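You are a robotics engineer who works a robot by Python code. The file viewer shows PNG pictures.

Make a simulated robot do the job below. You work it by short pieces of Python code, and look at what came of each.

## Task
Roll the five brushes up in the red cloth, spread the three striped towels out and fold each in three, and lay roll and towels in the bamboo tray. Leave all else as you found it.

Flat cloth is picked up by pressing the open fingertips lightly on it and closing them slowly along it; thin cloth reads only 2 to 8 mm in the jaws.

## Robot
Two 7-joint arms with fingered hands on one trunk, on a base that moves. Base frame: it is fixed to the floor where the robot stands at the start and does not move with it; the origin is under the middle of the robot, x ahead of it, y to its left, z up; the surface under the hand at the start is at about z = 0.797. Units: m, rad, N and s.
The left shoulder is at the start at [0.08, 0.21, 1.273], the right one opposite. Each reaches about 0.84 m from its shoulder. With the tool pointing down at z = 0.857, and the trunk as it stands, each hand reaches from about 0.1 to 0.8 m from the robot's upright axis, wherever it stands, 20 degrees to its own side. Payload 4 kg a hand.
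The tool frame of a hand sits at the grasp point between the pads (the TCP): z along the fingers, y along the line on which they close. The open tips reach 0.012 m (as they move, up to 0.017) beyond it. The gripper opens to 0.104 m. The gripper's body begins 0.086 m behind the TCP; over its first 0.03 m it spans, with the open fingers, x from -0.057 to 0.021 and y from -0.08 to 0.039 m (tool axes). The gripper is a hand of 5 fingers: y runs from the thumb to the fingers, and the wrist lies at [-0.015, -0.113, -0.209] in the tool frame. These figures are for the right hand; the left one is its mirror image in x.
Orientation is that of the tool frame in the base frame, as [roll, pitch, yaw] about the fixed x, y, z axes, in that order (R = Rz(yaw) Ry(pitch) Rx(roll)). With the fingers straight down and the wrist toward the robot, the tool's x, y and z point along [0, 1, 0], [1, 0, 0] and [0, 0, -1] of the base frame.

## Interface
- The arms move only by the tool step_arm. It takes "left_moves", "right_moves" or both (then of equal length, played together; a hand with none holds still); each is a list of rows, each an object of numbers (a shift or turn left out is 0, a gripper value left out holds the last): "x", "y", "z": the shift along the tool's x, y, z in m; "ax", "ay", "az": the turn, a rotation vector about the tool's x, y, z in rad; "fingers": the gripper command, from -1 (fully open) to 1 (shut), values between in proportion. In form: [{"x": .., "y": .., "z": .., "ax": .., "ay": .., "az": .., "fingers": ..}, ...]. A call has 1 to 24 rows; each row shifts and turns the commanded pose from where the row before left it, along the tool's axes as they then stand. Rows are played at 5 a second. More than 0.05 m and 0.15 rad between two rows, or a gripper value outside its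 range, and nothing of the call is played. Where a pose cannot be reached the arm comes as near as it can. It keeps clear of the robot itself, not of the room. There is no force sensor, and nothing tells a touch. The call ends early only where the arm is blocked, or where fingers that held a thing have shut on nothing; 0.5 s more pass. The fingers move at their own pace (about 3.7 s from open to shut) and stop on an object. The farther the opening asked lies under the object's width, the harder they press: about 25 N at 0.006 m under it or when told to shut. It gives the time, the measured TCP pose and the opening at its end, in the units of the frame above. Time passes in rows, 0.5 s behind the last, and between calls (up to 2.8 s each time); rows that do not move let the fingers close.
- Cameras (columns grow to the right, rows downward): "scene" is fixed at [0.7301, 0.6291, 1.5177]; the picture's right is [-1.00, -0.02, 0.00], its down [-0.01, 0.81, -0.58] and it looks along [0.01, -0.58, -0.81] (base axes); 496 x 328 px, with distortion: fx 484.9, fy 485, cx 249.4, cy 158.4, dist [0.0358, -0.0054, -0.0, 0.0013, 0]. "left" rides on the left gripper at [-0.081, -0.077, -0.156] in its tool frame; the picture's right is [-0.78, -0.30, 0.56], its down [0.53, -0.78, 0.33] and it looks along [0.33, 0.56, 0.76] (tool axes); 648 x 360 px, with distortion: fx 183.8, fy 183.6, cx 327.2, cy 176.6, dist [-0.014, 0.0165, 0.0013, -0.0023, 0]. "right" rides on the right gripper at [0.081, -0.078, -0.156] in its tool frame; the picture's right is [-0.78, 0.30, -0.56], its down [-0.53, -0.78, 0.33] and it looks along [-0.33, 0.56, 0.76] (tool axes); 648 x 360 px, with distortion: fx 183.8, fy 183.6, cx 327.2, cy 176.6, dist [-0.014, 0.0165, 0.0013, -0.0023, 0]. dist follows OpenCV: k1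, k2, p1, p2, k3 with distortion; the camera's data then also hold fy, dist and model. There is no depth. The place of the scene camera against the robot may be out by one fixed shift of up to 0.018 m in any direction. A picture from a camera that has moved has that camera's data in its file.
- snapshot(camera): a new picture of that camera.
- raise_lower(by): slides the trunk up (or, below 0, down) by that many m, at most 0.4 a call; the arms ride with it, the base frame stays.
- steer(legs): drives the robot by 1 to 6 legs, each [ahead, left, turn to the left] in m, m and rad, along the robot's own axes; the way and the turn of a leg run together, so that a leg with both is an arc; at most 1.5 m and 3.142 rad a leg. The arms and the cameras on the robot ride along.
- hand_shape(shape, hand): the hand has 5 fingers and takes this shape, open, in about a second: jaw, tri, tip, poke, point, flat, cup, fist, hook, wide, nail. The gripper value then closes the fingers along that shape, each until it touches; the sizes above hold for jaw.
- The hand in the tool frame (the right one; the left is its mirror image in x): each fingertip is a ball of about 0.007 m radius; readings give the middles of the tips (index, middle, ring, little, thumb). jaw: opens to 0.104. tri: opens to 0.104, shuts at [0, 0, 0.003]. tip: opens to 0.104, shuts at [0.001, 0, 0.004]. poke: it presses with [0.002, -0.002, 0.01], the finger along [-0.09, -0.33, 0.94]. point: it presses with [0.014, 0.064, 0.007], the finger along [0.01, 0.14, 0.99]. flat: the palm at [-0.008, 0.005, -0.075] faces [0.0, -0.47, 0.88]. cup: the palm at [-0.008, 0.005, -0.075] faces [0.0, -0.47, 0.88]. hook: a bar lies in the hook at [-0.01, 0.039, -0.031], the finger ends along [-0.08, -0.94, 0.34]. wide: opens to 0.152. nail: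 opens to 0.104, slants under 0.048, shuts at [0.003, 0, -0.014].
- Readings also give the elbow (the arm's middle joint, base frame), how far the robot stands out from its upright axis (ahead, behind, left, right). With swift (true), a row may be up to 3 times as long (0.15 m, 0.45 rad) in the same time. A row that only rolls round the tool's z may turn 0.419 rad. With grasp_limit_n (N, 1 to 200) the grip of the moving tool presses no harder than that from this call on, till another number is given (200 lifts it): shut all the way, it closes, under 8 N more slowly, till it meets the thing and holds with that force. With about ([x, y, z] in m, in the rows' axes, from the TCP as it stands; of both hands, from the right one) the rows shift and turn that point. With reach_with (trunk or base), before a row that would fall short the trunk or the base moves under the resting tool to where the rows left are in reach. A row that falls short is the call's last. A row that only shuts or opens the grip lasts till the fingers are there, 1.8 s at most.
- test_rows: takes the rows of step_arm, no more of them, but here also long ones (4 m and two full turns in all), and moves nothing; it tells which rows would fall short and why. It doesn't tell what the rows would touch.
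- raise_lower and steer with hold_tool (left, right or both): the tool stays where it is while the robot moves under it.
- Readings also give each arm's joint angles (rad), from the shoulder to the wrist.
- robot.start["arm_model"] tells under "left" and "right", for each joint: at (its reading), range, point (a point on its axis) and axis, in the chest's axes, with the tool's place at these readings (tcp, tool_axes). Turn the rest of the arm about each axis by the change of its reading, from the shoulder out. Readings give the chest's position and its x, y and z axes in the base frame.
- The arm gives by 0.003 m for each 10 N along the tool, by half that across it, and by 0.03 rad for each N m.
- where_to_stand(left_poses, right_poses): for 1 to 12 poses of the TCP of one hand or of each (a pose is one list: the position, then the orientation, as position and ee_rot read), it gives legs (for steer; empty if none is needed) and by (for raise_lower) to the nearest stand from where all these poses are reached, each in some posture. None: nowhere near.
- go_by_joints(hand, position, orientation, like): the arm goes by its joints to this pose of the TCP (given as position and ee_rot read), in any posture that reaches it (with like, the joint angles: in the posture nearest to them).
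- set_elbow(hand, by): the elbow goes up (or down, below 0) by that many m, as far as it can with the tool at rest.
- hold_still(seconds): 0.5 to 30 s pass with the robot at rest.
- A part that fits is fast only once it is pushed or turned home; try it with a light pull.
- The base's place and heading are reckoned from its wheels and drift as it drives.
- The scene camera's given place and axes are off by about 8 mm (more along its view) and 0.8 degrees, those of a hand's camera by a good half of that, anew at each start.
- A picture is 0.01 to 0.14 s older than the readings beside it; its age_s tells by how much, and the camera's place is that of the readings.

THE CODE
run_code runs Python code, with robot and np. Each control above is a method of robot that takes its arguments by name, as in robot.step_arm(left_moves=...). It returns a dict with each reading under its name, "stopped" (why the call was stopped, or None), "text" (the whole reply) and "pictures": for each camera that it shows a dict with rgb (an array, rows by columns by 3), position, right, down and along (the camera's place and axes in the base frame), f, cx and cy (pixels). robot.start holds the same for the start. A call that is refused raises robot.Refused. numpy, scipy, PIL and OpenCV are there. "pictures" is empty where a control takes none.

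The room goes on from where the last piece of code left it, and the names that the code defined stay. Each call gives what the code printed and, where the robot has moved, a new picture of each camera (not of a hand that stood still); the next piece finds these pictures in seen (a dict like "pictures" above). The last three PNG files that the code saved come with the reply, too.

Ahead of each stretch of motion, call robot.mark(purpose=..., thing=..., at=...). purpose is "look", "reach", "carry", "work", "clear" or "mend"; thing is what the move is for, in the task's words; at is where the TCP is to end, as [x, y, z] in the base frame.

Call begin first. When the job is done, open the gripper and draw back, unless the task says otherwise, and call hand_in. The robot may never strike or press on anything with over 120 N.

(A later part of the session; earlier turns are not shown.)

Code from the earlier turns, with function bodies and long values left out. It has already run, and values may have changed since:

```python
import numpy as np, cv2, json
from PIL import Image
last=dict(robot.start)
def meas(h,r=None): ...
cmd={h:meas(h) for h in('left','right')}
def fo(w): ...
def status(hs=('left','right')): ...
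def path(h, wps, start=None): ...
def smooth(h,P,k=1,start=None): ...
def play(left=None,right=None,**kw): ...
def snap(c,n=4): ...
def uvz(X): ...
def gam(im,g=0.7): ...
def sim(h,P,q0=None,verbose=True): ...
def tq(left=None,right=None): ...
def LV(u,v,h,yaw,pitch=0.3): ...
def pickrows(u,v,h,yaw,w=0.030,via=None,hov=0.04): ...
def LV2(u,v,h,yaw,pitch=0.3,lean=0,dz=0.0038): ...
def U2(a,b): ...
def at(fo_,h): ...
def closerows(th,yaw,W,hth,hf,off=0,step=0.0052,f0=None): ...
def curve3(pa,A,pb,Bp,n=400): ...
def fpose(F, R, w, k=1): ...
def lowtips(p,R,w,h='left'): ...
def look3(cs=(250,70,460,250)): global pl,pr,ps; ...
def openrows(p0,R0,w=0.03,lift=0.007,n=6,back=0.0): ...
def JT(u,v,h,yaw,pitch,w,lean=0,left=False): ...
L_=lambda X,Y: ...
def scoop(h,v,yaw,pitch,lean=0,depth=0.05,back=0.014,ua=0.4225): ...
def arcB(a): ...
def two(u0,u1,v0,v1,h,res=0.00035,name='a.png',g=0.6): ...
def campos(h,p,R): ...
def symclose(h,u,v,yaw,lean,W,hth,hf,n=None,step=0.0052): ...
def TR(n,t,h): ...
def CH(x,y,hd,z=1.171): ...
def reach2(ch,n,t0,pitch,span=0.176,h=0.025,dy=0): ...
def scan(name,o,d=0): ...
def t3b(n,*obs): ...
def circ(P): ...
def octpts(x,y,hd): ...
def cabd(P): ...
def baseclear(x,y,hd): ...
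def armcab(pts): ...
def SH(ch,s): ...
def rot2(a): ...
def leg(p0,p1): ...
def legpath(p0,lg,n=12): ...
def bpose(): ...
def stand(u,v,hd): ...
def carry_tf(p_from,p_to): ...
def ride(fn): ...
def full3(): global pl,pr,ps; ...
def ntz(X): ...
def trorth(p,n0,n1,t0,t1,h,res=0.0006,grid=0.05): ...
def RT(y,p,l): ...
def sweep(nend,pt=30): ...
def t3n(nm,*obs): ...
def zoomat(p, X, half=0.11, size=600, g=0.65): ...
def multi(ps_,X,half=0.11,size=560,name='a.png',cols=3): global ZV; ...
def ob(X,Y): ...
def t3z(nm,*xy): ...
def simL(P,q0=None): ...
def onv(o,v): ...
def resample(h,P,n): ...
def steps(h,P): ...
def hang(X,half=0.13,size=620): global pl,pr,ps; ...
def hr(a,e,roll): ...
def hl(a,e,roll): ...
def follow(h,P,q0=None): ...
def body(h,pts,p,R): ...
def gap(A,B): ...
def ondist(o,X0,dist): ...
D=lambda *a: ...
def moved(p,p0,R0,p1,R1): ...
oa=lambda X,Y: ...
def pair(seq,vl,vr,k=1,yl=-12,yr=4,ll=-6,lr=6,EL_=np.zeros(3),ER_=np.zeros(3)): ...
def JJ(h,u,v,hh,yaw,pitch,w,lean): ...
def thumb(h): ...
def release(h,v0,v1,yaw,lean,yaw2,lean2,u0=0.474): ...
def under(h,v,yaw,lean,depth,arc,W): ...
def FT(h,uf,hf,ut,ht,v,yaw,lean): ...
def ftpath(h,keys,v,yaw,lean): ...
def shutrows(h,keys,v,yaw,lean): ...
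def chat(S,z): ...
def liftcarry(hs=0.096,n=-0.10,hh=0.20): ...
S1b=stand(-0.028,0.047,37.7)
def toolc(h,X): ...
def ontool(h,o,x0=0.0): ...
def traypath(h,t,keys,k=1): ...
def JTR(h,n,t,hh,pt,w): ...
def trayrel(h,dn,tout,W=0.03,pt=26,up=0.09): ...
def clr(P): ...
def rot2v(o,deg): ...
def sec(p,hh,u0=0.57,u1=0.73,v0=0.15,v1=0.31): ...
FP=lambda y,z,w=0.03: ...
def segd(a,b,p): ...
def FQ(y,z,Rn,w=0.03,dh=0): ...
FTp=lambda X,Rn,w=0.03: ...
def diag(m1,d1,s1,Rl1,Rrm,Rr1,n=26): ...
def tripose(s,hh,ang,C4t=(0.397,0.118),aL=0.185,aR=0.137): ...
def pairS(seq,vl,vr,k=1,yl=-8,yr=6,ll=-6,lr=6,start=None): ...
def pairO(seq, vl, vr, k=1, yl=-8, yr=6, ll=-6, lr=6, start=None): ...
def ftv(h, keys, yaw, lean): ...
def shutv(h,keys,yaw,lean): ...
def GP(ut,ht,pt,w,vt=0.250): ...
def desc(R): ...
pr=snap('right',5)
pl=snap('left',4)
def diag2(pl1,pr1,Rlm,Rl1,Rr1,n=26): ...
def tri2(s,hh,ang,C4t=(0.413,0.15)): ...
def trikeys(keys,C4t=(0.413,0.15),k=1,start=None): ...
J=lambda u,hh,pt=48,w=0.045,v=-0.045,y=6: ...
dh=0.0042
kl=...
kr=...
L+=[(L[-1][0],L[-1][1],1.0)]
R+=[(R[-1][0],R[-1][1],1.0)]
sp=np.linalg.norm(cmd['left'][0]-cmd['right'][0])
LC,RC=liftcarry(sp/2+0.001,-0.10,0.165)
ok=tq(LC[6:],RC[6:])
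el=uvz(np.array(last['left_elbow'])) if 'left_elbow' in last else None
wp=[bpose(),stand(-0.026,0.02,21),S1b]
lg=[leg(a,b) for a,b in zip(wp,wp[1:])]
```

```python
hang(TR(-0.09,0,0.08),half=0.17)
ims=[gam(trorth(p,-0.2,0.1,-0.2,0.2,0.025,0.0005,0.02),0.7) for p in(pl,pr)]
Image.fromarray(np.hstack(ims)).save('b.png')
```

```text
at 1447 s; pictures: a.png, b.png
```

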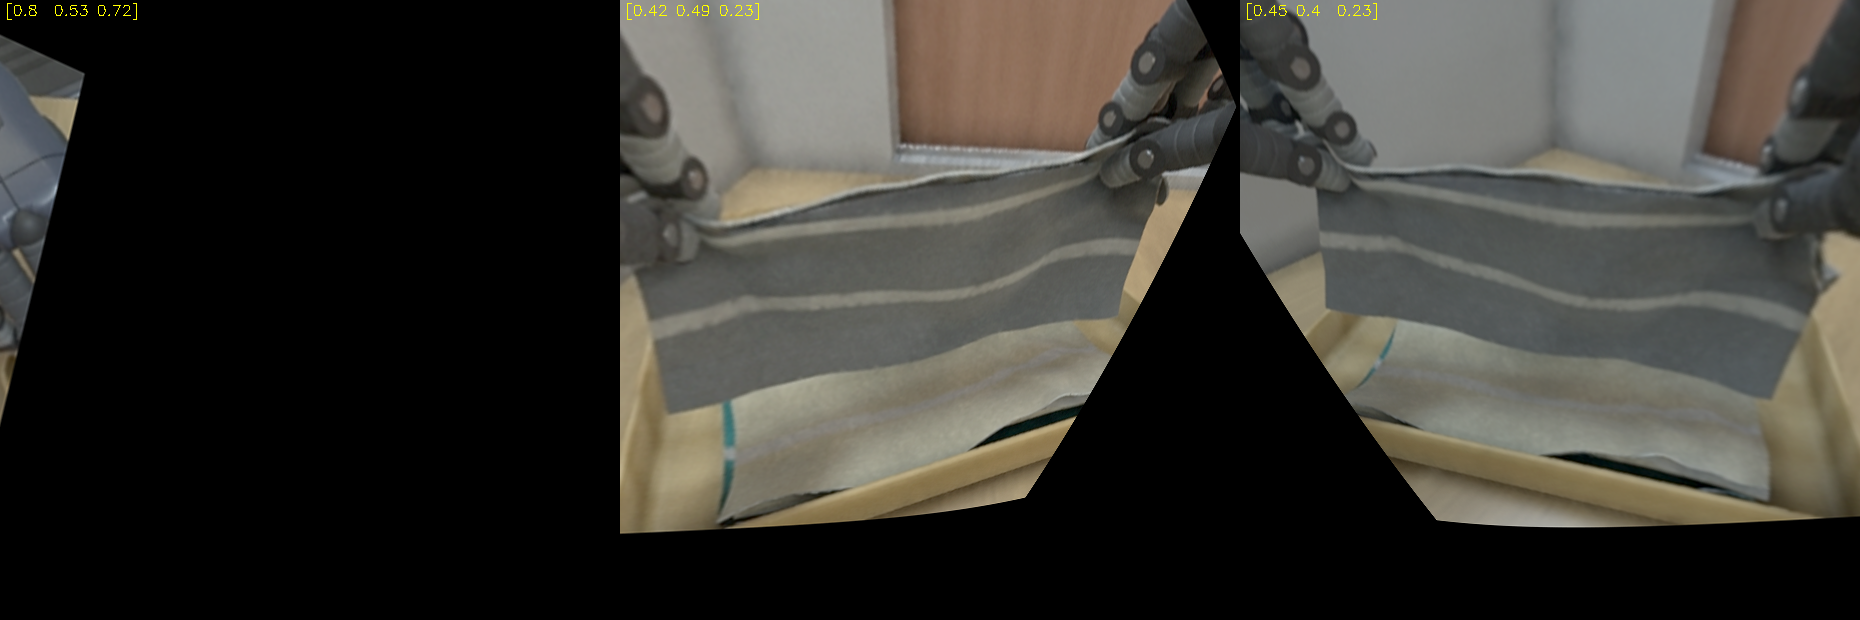

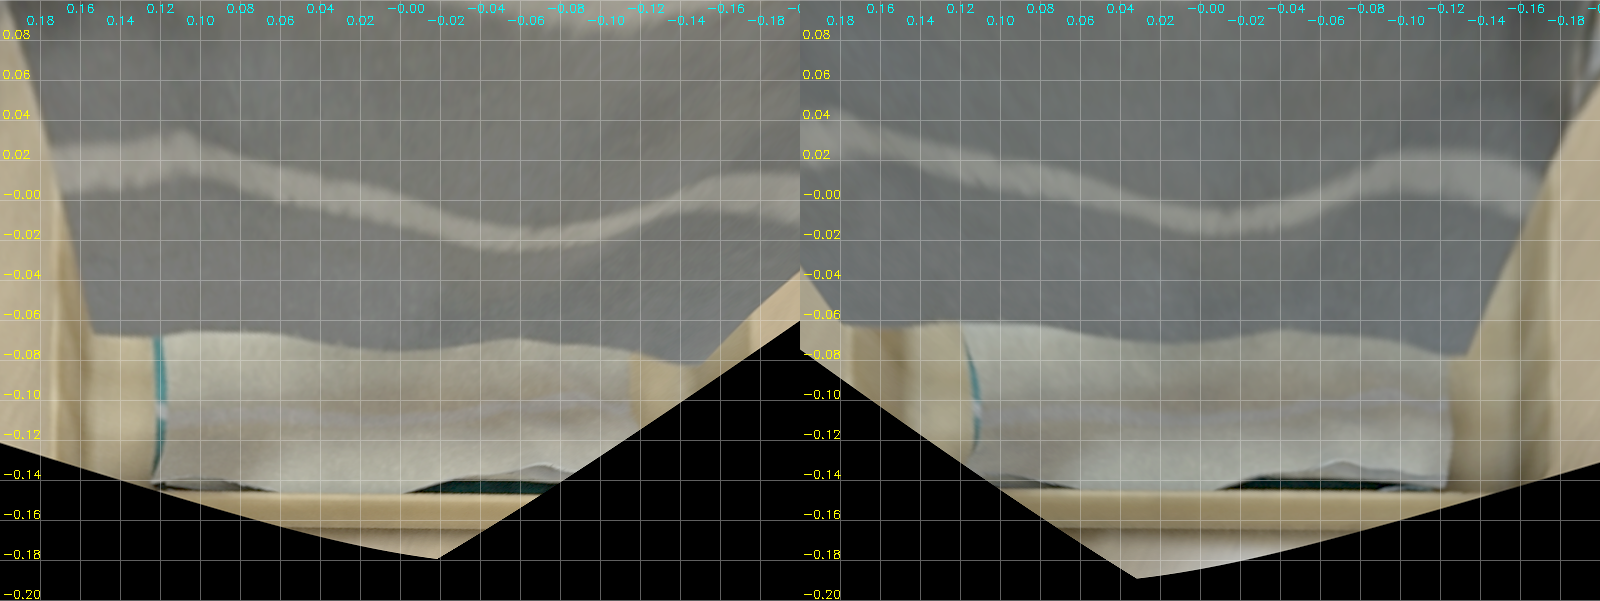

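```python
print(status())
```

```text
left p [0.4645 0.655  0.9582] err mm [-1.1  0.8 -4. ] rot [ 0.5 -0.1 -0.1] open 0.0 elbow [0.031, 0.405, 0.9449] q [0.168, 0.775, -0.152, 1.086, 0.634, -0.583, -0.433]
right p [0.5724 0.495  0.9573] err mm [-2.4  3.  -4.6] rot [-0.6  0.6  0.3] open 0.0 elbow [0.319, 0.058, 0.955] q [-0.072, 0.819, -0.506, 1.073, -0.396, -0.62, 0.829]
t 1445.8 stopped None chest [-0.0298, 0.046, 1.173]
None
at 1447 s; pictures: none, as the robot has not moved
```

```python
hang(TR(-0.09,0,0.08),half=0.2)
print(ntz(cmd['left'][0]),ntz(cmd['right'][0]))
L=traypath('left',0.097,[(-0.062,0.158,43,2),(-0.028,0.148,45,3),(-0.024,0.136,45,2),(-0.039,0.118,43,2),(-0.060,0.100,40,2),(-0.082,0.083,36,2),(-0.101,0.068,31,2),(-0.115,0.056,26,3)])
R=traypath('right',-0.097,[(-0.06,0.165,43,2),(-0.024,0.164,45,3),(-0.020,0.152,45,2),(-0.035,0.133,43,2),(-0.058,0.110,40,2),(-0.081,0.088,36,2),(-0.101,0.069,31,2),(-0.115,0.056,26,3)])
print(tq(L,R),steps('left',L),steps('right',R));simL(L)
```

```text
[-0.0996  0.0973  0.1652] [-0.0999 -0.0983  0.1649]
(True, 'every row is in reach') (0.019, 0.044) (0.02, 0.044)
L err 0.0001 cab 0.022 margin 0.46 elbow [0.08 0.39 0.15] [ 0.13  0.77 -0.11  0.9   0.55 -0.63 -0.43]
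at 1447 s; pictures: scene, a.png
```

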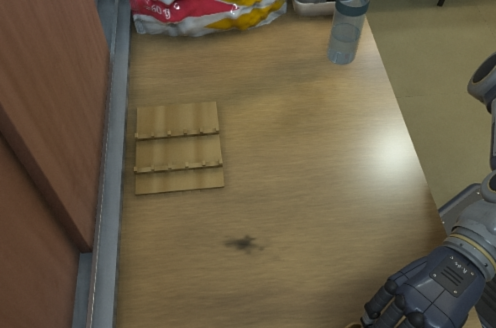

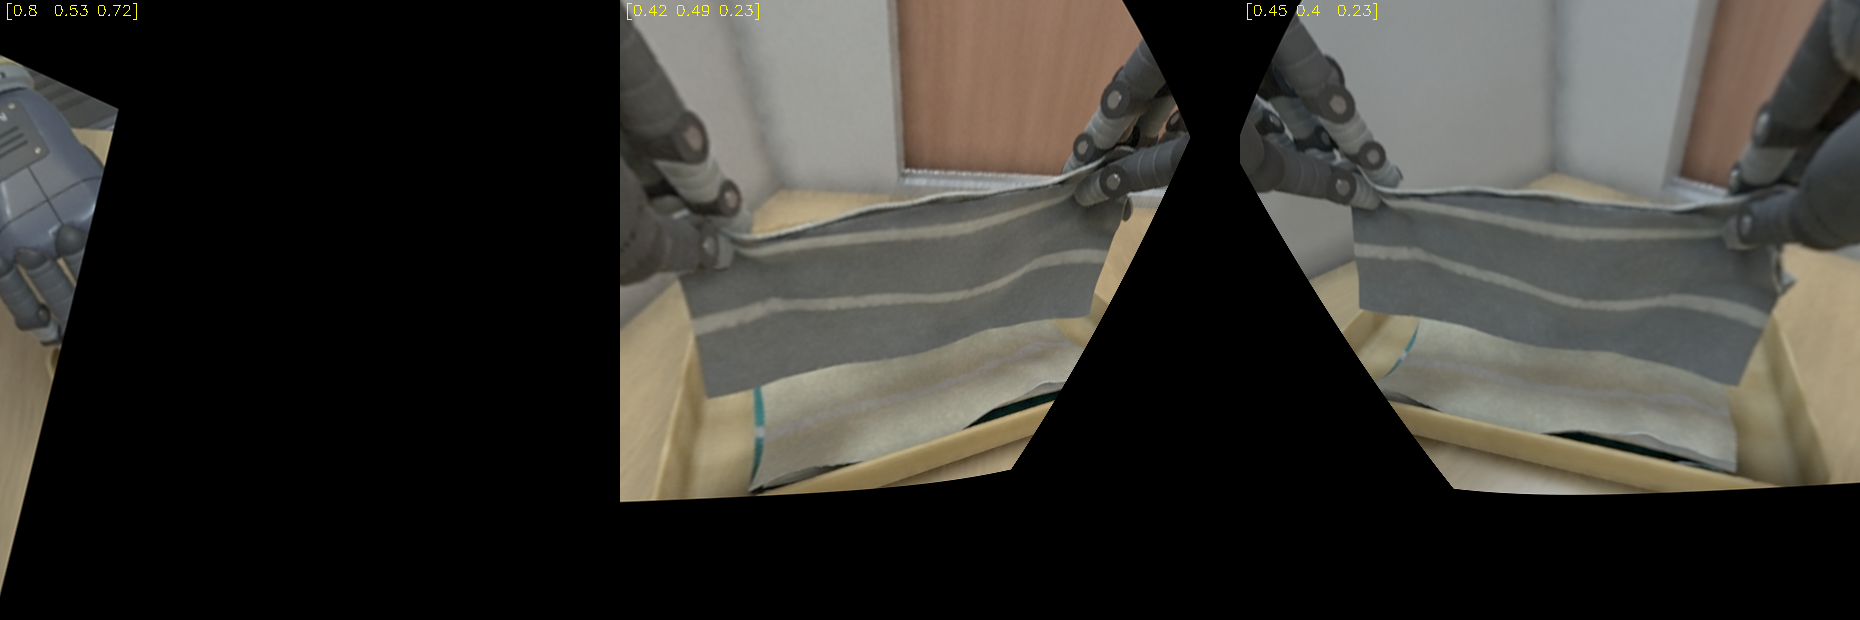

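```python
robot.mark(purpose='carry',thing='grey striped towel',at=[float(x) for x in L[-1][0]])
r=play(left=L,right=R,grasp_limit_n=18)
status();hang(TR(-0.09,0,0.04),half=0.18)
print(ntz(meas('left')[0]),ntz(meas('right')[0]))
```

```text
left p [0.4504 0.6452 0.8501] err mm [-2.7 -0.2 -2.9] rot [ 0.4 -0.1 -0.2] open 0.0 elbow [0.027, 0.403, 0.942] q [0.171, 0.756, -0.202, 0.918, 0.565, -0.623, -0.372]
right p [0.5585 0.4895 0.85  ] err mm [-3.  5. -3.] rot [-0.9  0.7  0.4] open 0.0 elbow [0.306, 0.065, 0.95] q [-0.131, 0.796, -0.45, 0.885, -0.281, -0.62, 0.757]
t 1451.3 stopped None chest [-0.0307, 0.0469, 1.173]
[-0.1173  0.0983  0.0531] [-0.1147 -0.0912  0.053 ]
at 1451 s; pictures: scene, right, left, a.png
```

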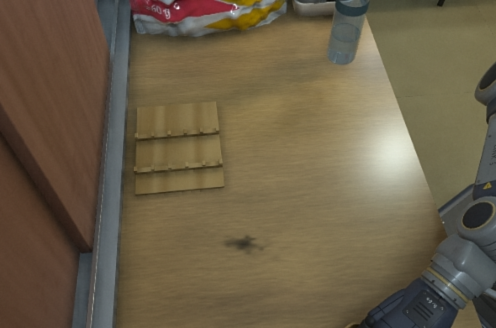

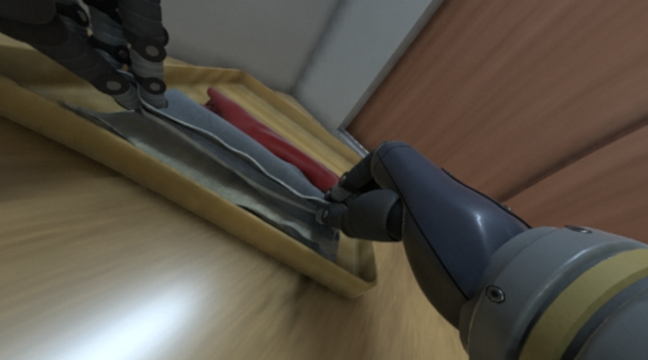

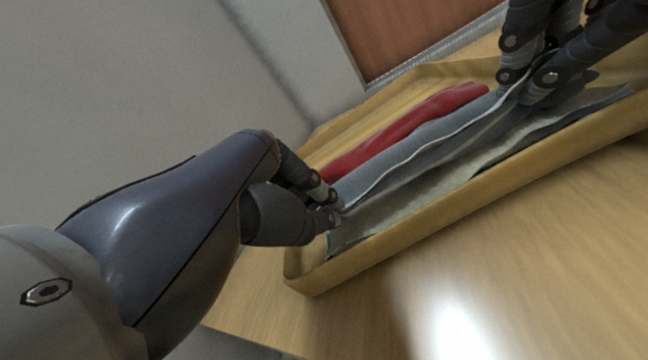

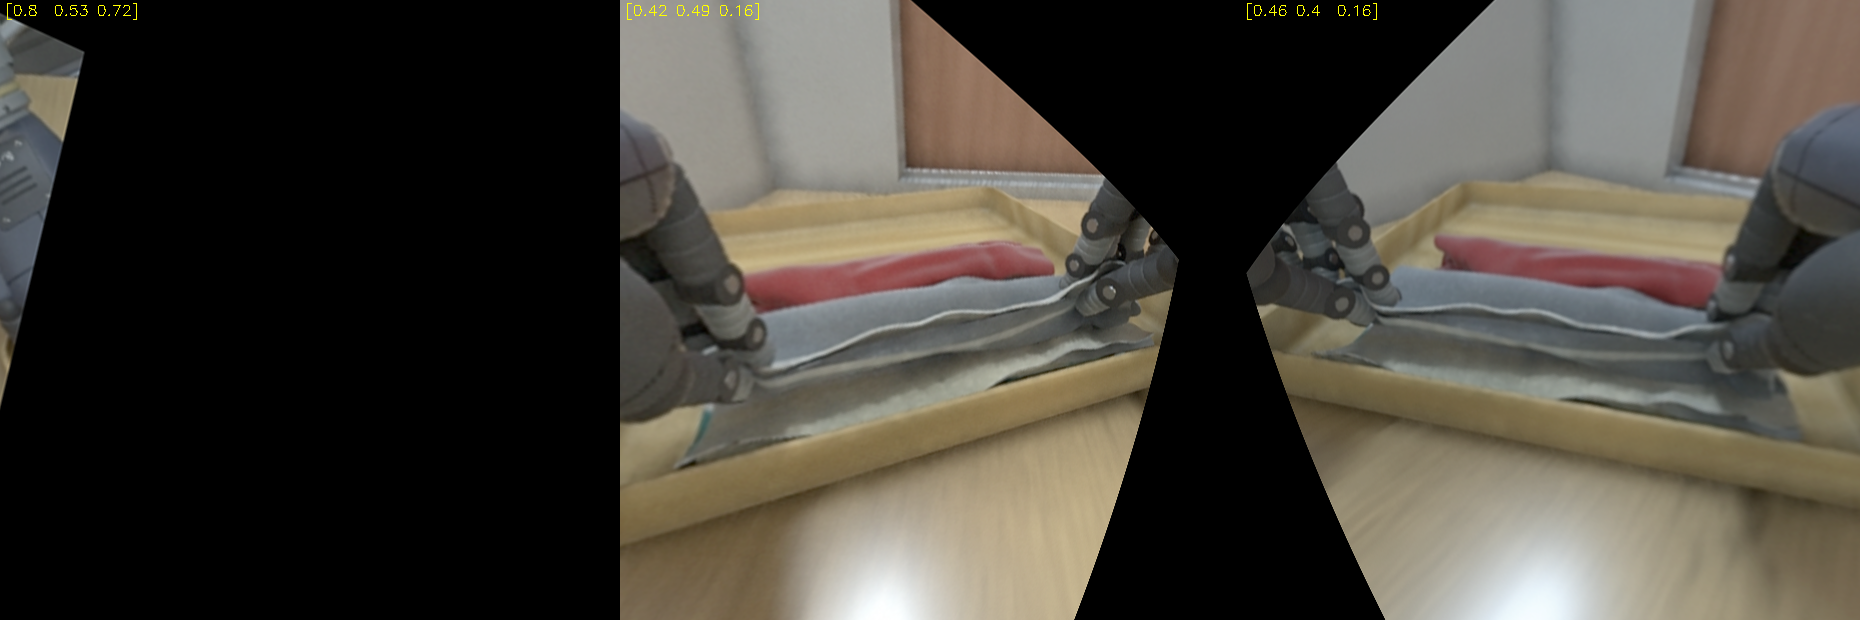

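```python
multi([pl,pr],TR(-0.10,0,0.04),half=0.15,size=950,cols=2)
```

```text
at 1451 s; pictures: a.png
```

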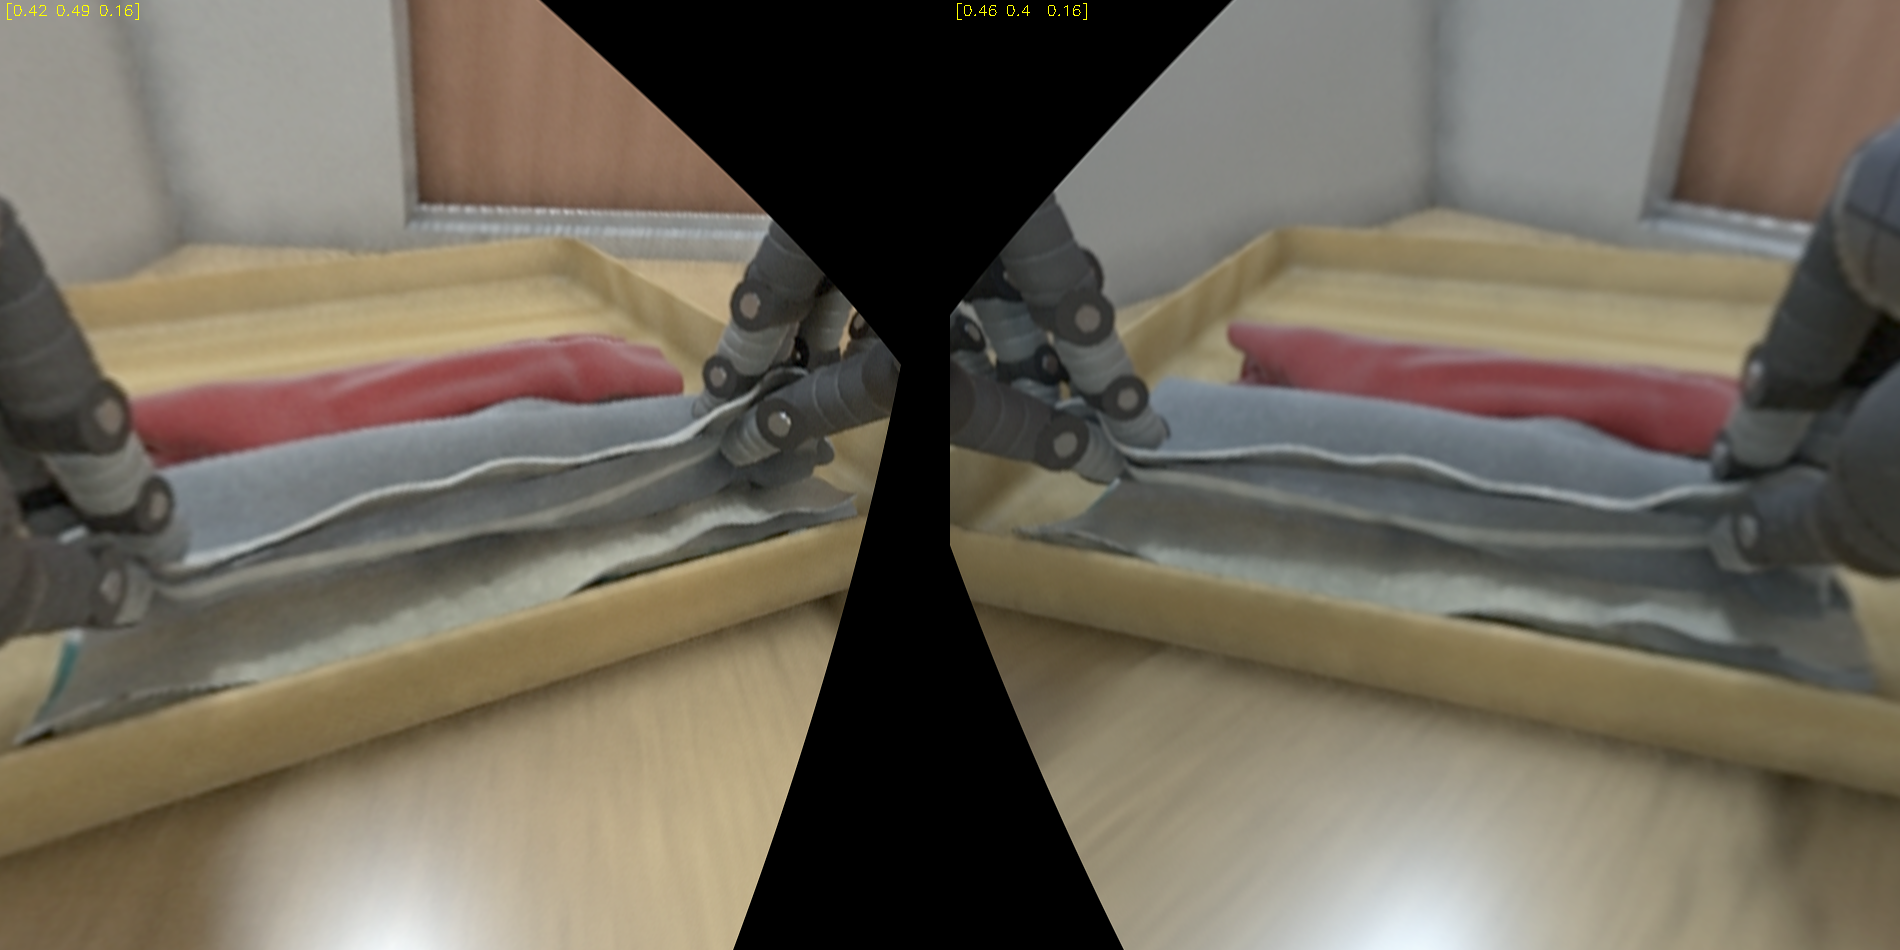

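```python
t3n('top hem bump',ob(410,487),ob(1310,451))
t3n('top hem bump2',ob(510,461),ob(1415,460))
t3n('far bump',ob(530,399),ob(1555,418))
t3n('beige near L corner',ob(18,742),ob(1015,528))
t3n('beige near R corner',ob(857,515),ob(1875,690))
Lr=trayrel('left',0,0.140,up=0.08);Rr=trayrel('right',0,-0.142,up=0.08)
print(tq(Lr,Rr),steps('left',Lr),steps('right',Rr));simL(Lr)
```

```text
top hem bump [-0.125  0.027  0.06 ] [0.7 0.7]
top hem bump2 [-0.122 -0.002  0.06 ] [0.8 0.8]
far bump [-0.059 -0.038  0.04 ] [1.4 1.4]
beige near L corner [-0.14   0.124  0.025] [1.2 1.2]
beige near R corner [-0.139 -0.126  0.02 ] [1.4 1.4]
left thumb -0.121 0.097 0.05
right thumb -0.121 -0.097 0.05
(True, 'every row is in reach') (0.02, 0.023) (0.02, 0.023)
L err 0.0000 cab -0.001 margin 0.75 elbow [0.09 0.43 0.17] [ 0.23  0.9  -0.21  1.01  0.51 -0.91 -0.26]
at 1451 s; pictures: scene
```

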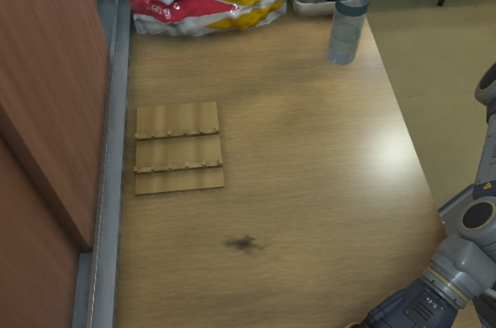

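```python
sv={h:cmd[h] for h in cmd}
L0=traypath('left',0.097,[(-0.119,0.051,26,2)],k=0) if False else path('left',[(TR(-0.119,0.097,0.051),RT(-6,26,-6),None,2)])
R0=path('right',[(TR(-0.119,-0.098,0.051),RT(6,26,4),None,2)])
cmd['left']=L0[-1][:2];cmd['right']=R0[-1][:2]
Lr=trayrel('left',0,0.138,up=0.08);Rr=trayrel('right',0,-0.144,up=0.08)
cmd.update(sv)
La=L0+Lr;Ra=R0+Rr
print(tq(La,Ra),steps('left',La),steps('right',Ra))
q=None
for i,x in enumerate(La):
    print(i,ntz(x[0]).round(3),x[2],end=' ');q=simL([x],q)
```

```text
left thumb -0.125 0.097 0.045
right thumb -0.125 -0.098 0.045
(True, 'every row is in reach') (0.02, 0.023) (0.02, 0.023)
0 [-0.117  0.097  0.053] None L err 0.0000 cab 0.022 margin 0.87 elbow [0.07 0.4  0.15] [ 0.17  0.76 -0.2   0.9   0.58 -0.61 -0.39]
1 [-0.119  0.097  0.051] None L err 0.0000 cab 0.022 margin 0.88 elbow [0.07 0.4  0.14] [ 0.17  0.75 -0.2   0.91  0.58 -0.61 -0.39]
2 [-0.117  0.097  0.052] 0.7211538461538461 L err 0.0000 cab 0.022 margin 0.86 elbow [0.07 0.4  0.15] [ 0.17  0.76 -0.2   0.9   0.58 -0.6  -0.39]
3 [-0.114  0.096  0.053] 0.7211538461538461 L err 0.0000 cab 0.022 margin 0.85 elbow [0.08 0.4  0.15] [ 0.16  0.77 -0.2   0.89  0.58 -0.6  -0.39]
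4 [-0.112  0.096  0.055] 0.6442307692307692 L err 0.0000 cab 0.022 margin 0.84 elbow [0.08 0.4  0.15] [ 0.16  0.78 -0.2   0.87  0.58 -0.6  -0.39]
5 [-0.109  0.104  0.057] 0.5865384615384615 L err 0.0000 cab 0.018 margin 0.82 elbow [0.08 0.4  0.15] [ 0.17  0.8  -0.2   0.86  0.61 -0.6  -0.42]
6 [-0.107  0.112  0.059] 0.4903846153846153 L err 0.0000 cab 0.014 margin 0.80 elbow [0.08 0.41 0.15] [ 0.19  0.81 -0.2   0.84  0.63 -0.61 -0.44]
7 [-0.106  0.12   0.061] 0.423076923076923 L err 0.0000 cab 0.010 margin 0.79 elbow [0.08 0.41 0.16] [ 0.2   0.82 -0.2   0.82  0.65 -0.61 -0.47]
8 [-0.106  0.128  0.062] 0.423076923076923 L err 0.0000 cab 0.006 margin 0.78 elbow [0.08 0.42 0.16] [ 0.21  0.83 -0.2   0.82  0.68 -0.62 -0.5 ]
9 [-0.106  0.136  0.063] 0.423076923076923 L err 0.0000 cab 0.002 margin 0.77 elbow [0.08 0.42 0.16] [ 0.23  0.84 -0.19  0.81  0.7  -0.63 -0.52]
10 [-0.106  0.138  0.073] None L err 0.0000 cab 0.000 margin 0.79 elbow [0.08 0.42 0.16] [ 0.23  0.84 -0.19  0.83  0.68 -0.65 -0.5 ]
11 [-0.107  0.138  0.085] None L err 0.0000 cab -0.001 margin 0.83 elbow [0.08 0.42 0.16] [ 0.24  0.85 -0.19  0.86  0.66 -0.69 -0.47]
12 [-0.112  0.134  0.1  ] None L err 0.0000 cab 0.000 margin 0.88 elbow [0.08 0.42 0.16] [ 0.24  0.86 -0.2   0.92  0.6  -0.76 -0.39]
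13 [-0.118  0.128  0.118] None L err 0.0000 cab 0.002 margin 0.94 elbow [0.08 0.42 0.17] [ 0.23  0.87 -0.21  0.98  0.55 -0.83 -0.32]
14 [-0.125  0.122  0.136] None L err 0.0000 cab 0.003 margin 1.00 elbow [0.09 0.43 0.17] [ 0.23  0.88 -0.21  1.03  0.51 -0.91 -0.26]
at 1451 s; pictures: scene
```

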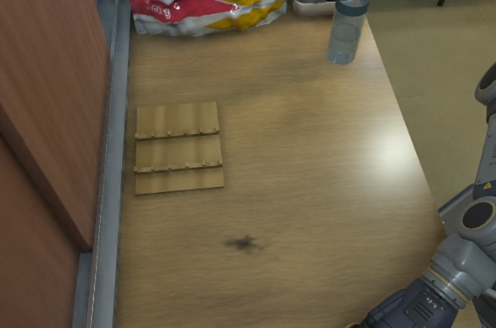

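```python
robot.mark(purpose='clear',thing='grey striped towel',at=[float(x) for x in La[-1][0]])
r=play(left=La,right=Ra)
status();hang(TR(-0.09,0,0.03),half=0.18)
multi([pl,pr],TR(-0.08,0,0.03),half=0.17,size=950,cols=2)
```

```text
left p [0.4285 0.6606 0.9314] err mm [-2.3 -0.4 -1.8] rot [ 0.4 -0.   0.1] open 0.0306 elbow [0.031, 0.434, 0.967] q [0.248, 0.878, -0.246, 1.049, 0.518, -0.92, -0.239]
right p [0.5666 0.4568 0.9292] err mm [-4.   3.2 -4. ] rot [-0.5  0.7 -0. ] open 0.0306 elbow [0.333, 0.056, 0.965] q [-0.017, 0.864, -0.483, 1.119, -0.01, -0.92, 0.522]
t 1454.8 stopped None chest [-0.0308, 0.0468, 1.1734]
at 1455 s; pictures: scene, right, left, a.png
```

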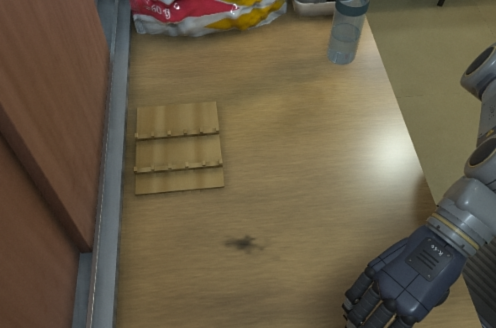

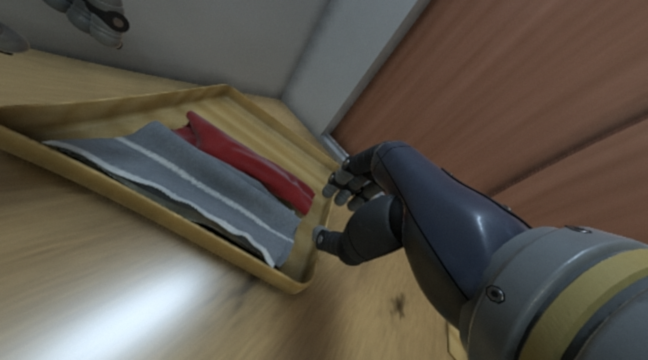

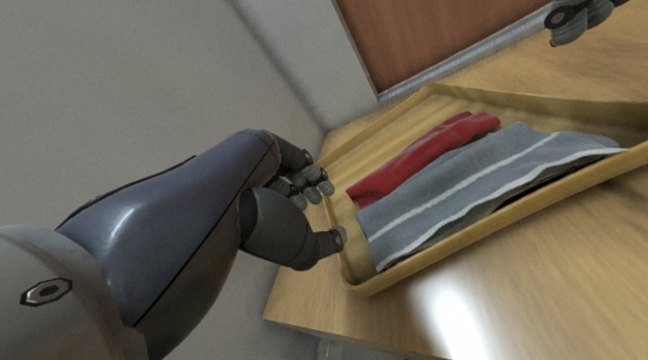

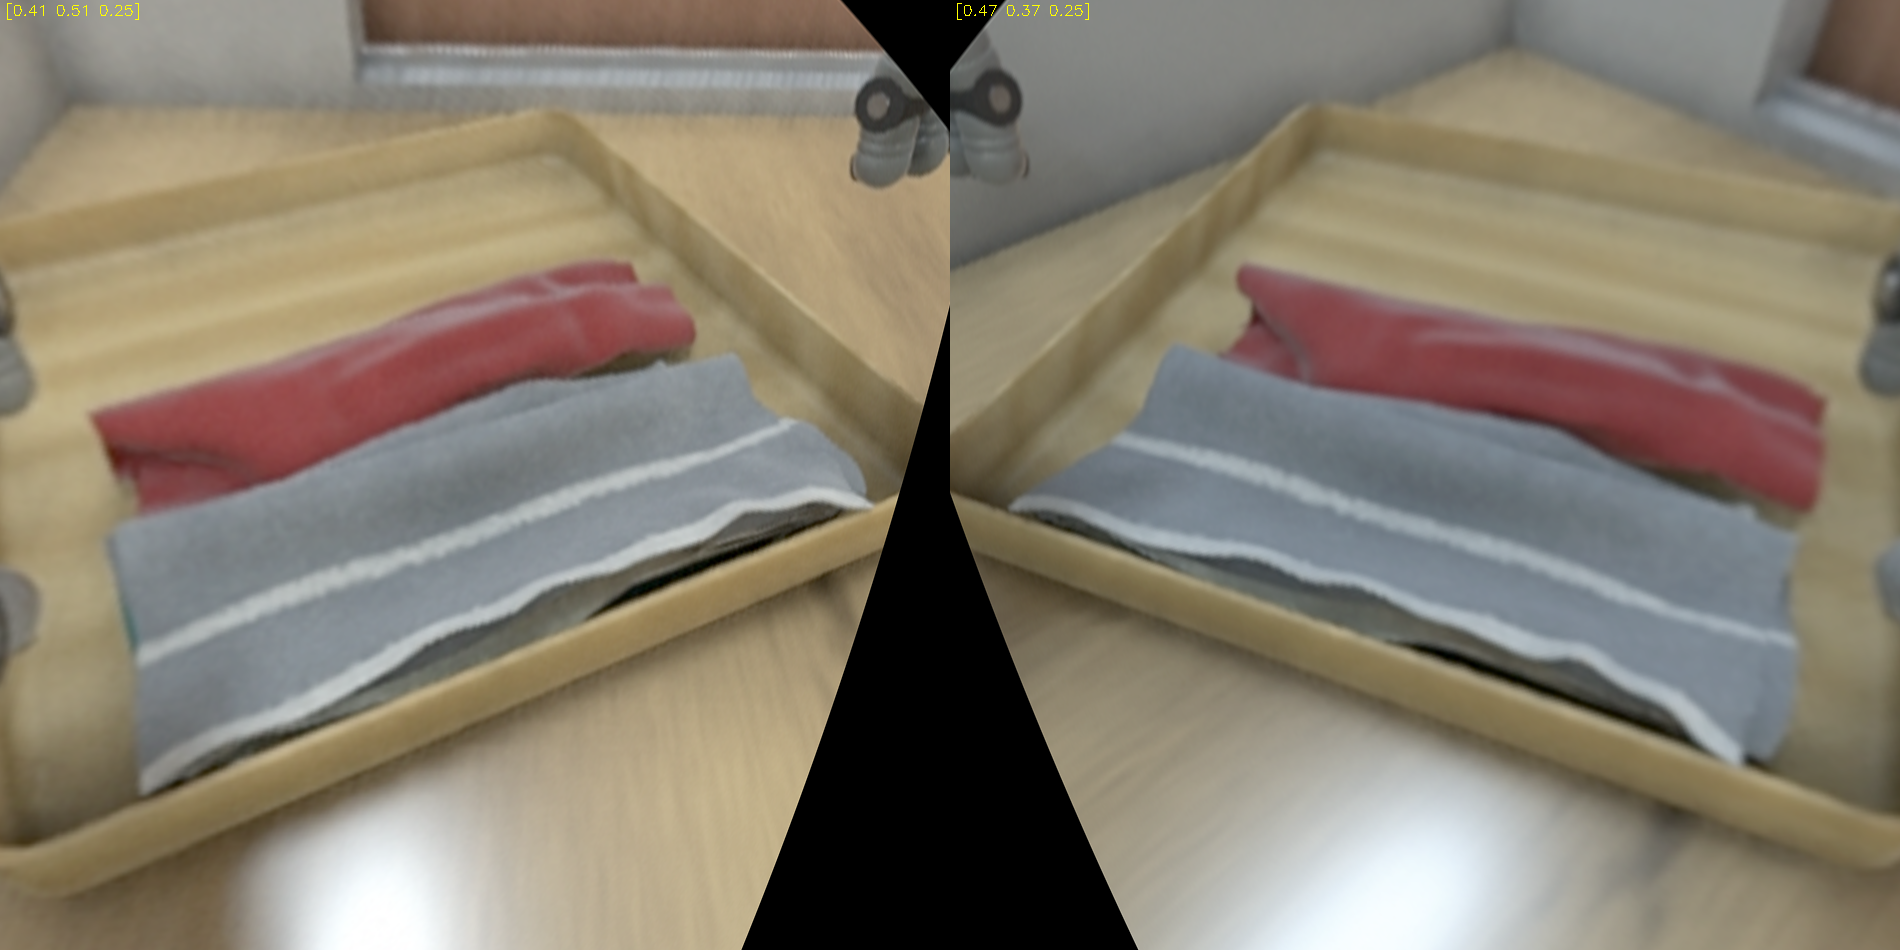

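```python
t3n('near L',ob(143,793),ob(1010,508))
t3n('near R',ob(872,506),ob(1742,765))
t3n('far L',ob(108,533),ob(1172,345))
t3n('far R',ob(736,354),ob(1797,535))
Image.fromarray(np.hstack([trorth(p,-0.2,0.17,-0.2,0.2,0.035,0.0005,0.02) for p in (pl,pr)])).save('b.png')
Lb=smooth('left',path('left',[(TR(-0.150,0.095,0.175),RT(-8,24,-6),fo(0.06),3),(TR(-0.18,0.075,0.22),RT(-10,26,-6),-1.0,4)]),1)
Rb=smooth('right',path('right',[(TR(-0.150,-0.135,0.175),RT(7,24,4),fo(0.06),3),(TR(-0.18,-0.14,0.22),RT(8,26,4),-1.0,4)]),1)
print(tq(Lb,Rb),steps('left',Lb),steps('right',Rb))
q=None
for i,x in enumerate(Lb):
    print(i,ntz(x[0]).round(3),x[2],end=' ');q=simL([x],q)
```

```text
near L [-0.146  0.127  0.032] [0.1 0.1]
near R [-0.151 -0.118  0.031] [0.9 0.9]
far L [-0.051  0.123  0.031] [1. 1.]
far R [-0.064 -0.126  0.03 ] [1.4 1.4]
(True, 'every row is in reach') (0.018, 0.016) (0.016, 0.013)
0 [-0.133  0.113  0.149] 1.0 L err 0.0000 cab 0.002 margin 1.07 elbow [0.08 0.43 0.17] [ 0.24  0.87 -0.25  1.1   0.51 -0.94 -0.22]
1 [-0.142  0.104  0.162] 1.0 L err 0.0000 cab 0.004 margin 1.03 elbow [0.08 0.42 0.16] [ 0.24  0.85 -0.25  1.17  0.5  -0.98 -0.19]
2 [-0.15   0.096  0.175] 1.0 L err 0.0000 cab 0.006 margin 1.00 elbow [0.08 0.42 0.16] [ 0.24  0.84 -0.25  1.23  0.49 -1.01 -0.18]
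3 [-0.158  0.09   0.186] 1.0 L err 0.0000 cab 0.007 margin 0.96 elbow [0.08 0.42 0.16] [ 0.24  0.84 -0.26  1.28  0.49 -1.04 -0.16]
4 [-0.165  0.085  0.197] 1.0 L err 0.0000 cab 0.008 margin 0.93 elbow [0.08 0.42 0.16] [ 0.24  0.83 -0.26  1.33  0.49 -1.08 -0.14]
5 [-0.173  0.08   0.209] 1.0 L err 0.0000 cab 0.009 margin 0.90 elbow [0.08 0.42 0.16] [ 0.24  0.83 -0.26  1.38  0.49 -1.11 -0.13]
6 [-0.18   0.075  0.22 ] 1.0 L err 0.0000 cab 0.010 margin 0.87 elbow [0.08 0.42 0.16] [ 0.24  0.83 -0.26  1.42  0.49 -1.14 -0.12]
at 1455 s; pictures: scene, b.png
```

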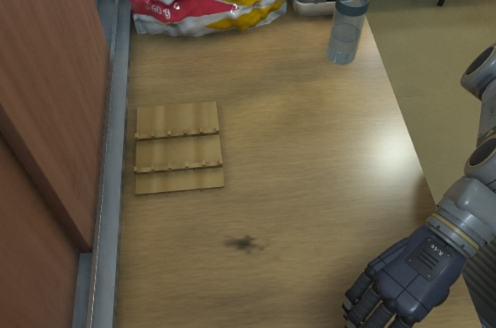

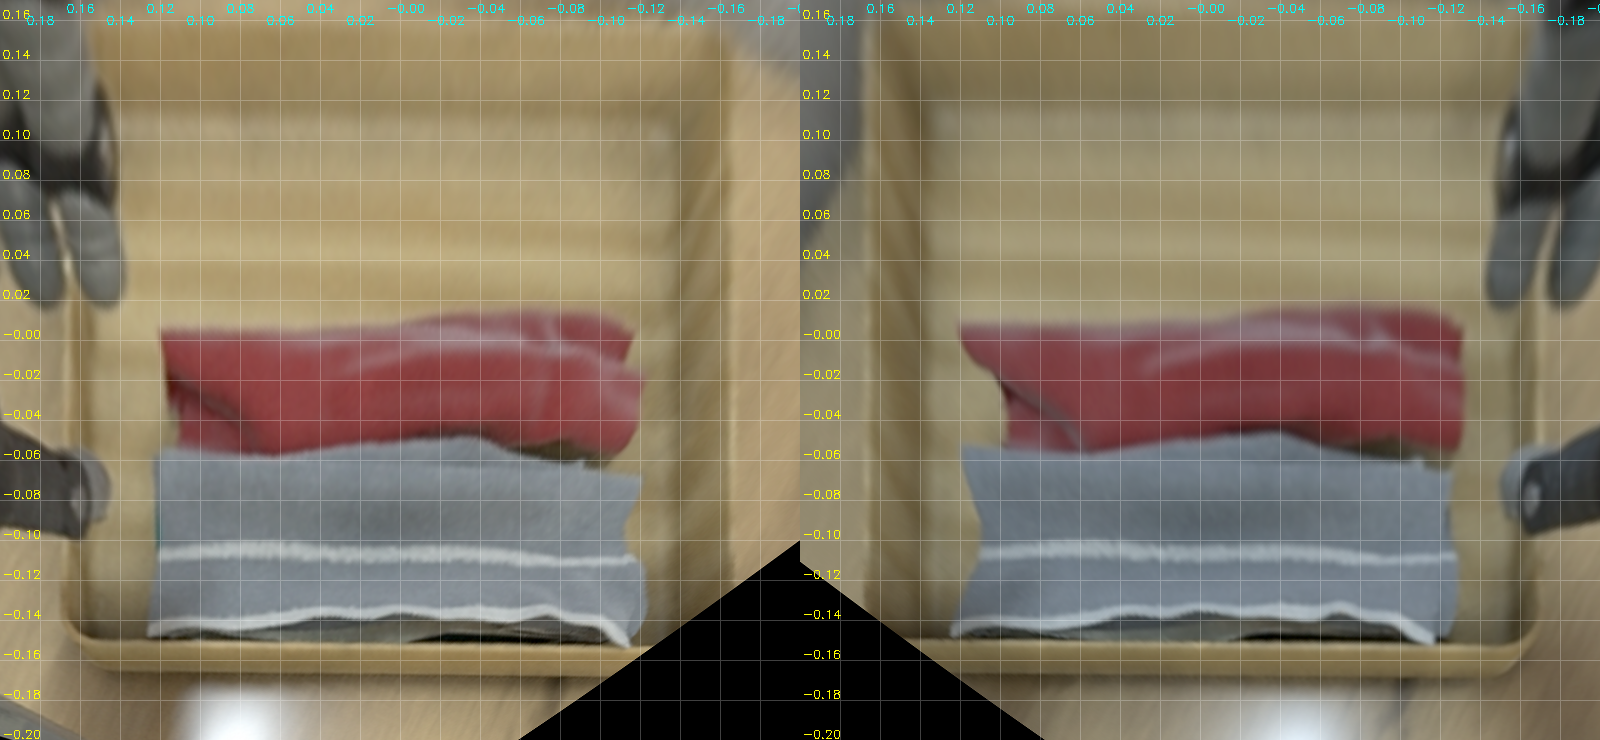

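```python
pl=snap('left',8);pr=snap('right',8)
multi([pl,pr],TR(-0.06,-0.075,0.03),half=0.07,size=900,cols=2,name='a.png')
multi([pl,pr],TR(-0.06,0.075,0.03),half=0.07,size=900,cols=2,name='b.png')
print(ntz(pl['position']),ntz(pr['position']))
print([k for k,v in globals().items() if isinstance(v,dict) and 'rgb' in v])
import os,glob;print(sorted(glob.glob('*.png'),key=os.path.getmtime)[-12:])
```

```text
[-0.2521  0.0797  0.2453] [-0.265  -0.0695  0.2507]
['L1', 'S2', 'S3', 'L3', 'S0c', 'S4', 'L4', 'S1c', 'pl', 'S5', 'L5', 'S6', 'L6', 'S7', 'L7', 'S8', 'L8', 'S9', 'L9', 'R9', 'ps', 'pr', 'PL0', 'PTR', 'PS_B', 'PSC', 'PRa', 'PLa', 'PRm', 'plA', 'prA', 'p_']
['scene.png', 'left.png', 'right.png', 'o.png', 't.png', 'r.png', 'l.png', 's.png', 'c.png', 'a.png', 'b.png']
at 1455 s; pictures: a.png, b.png
```

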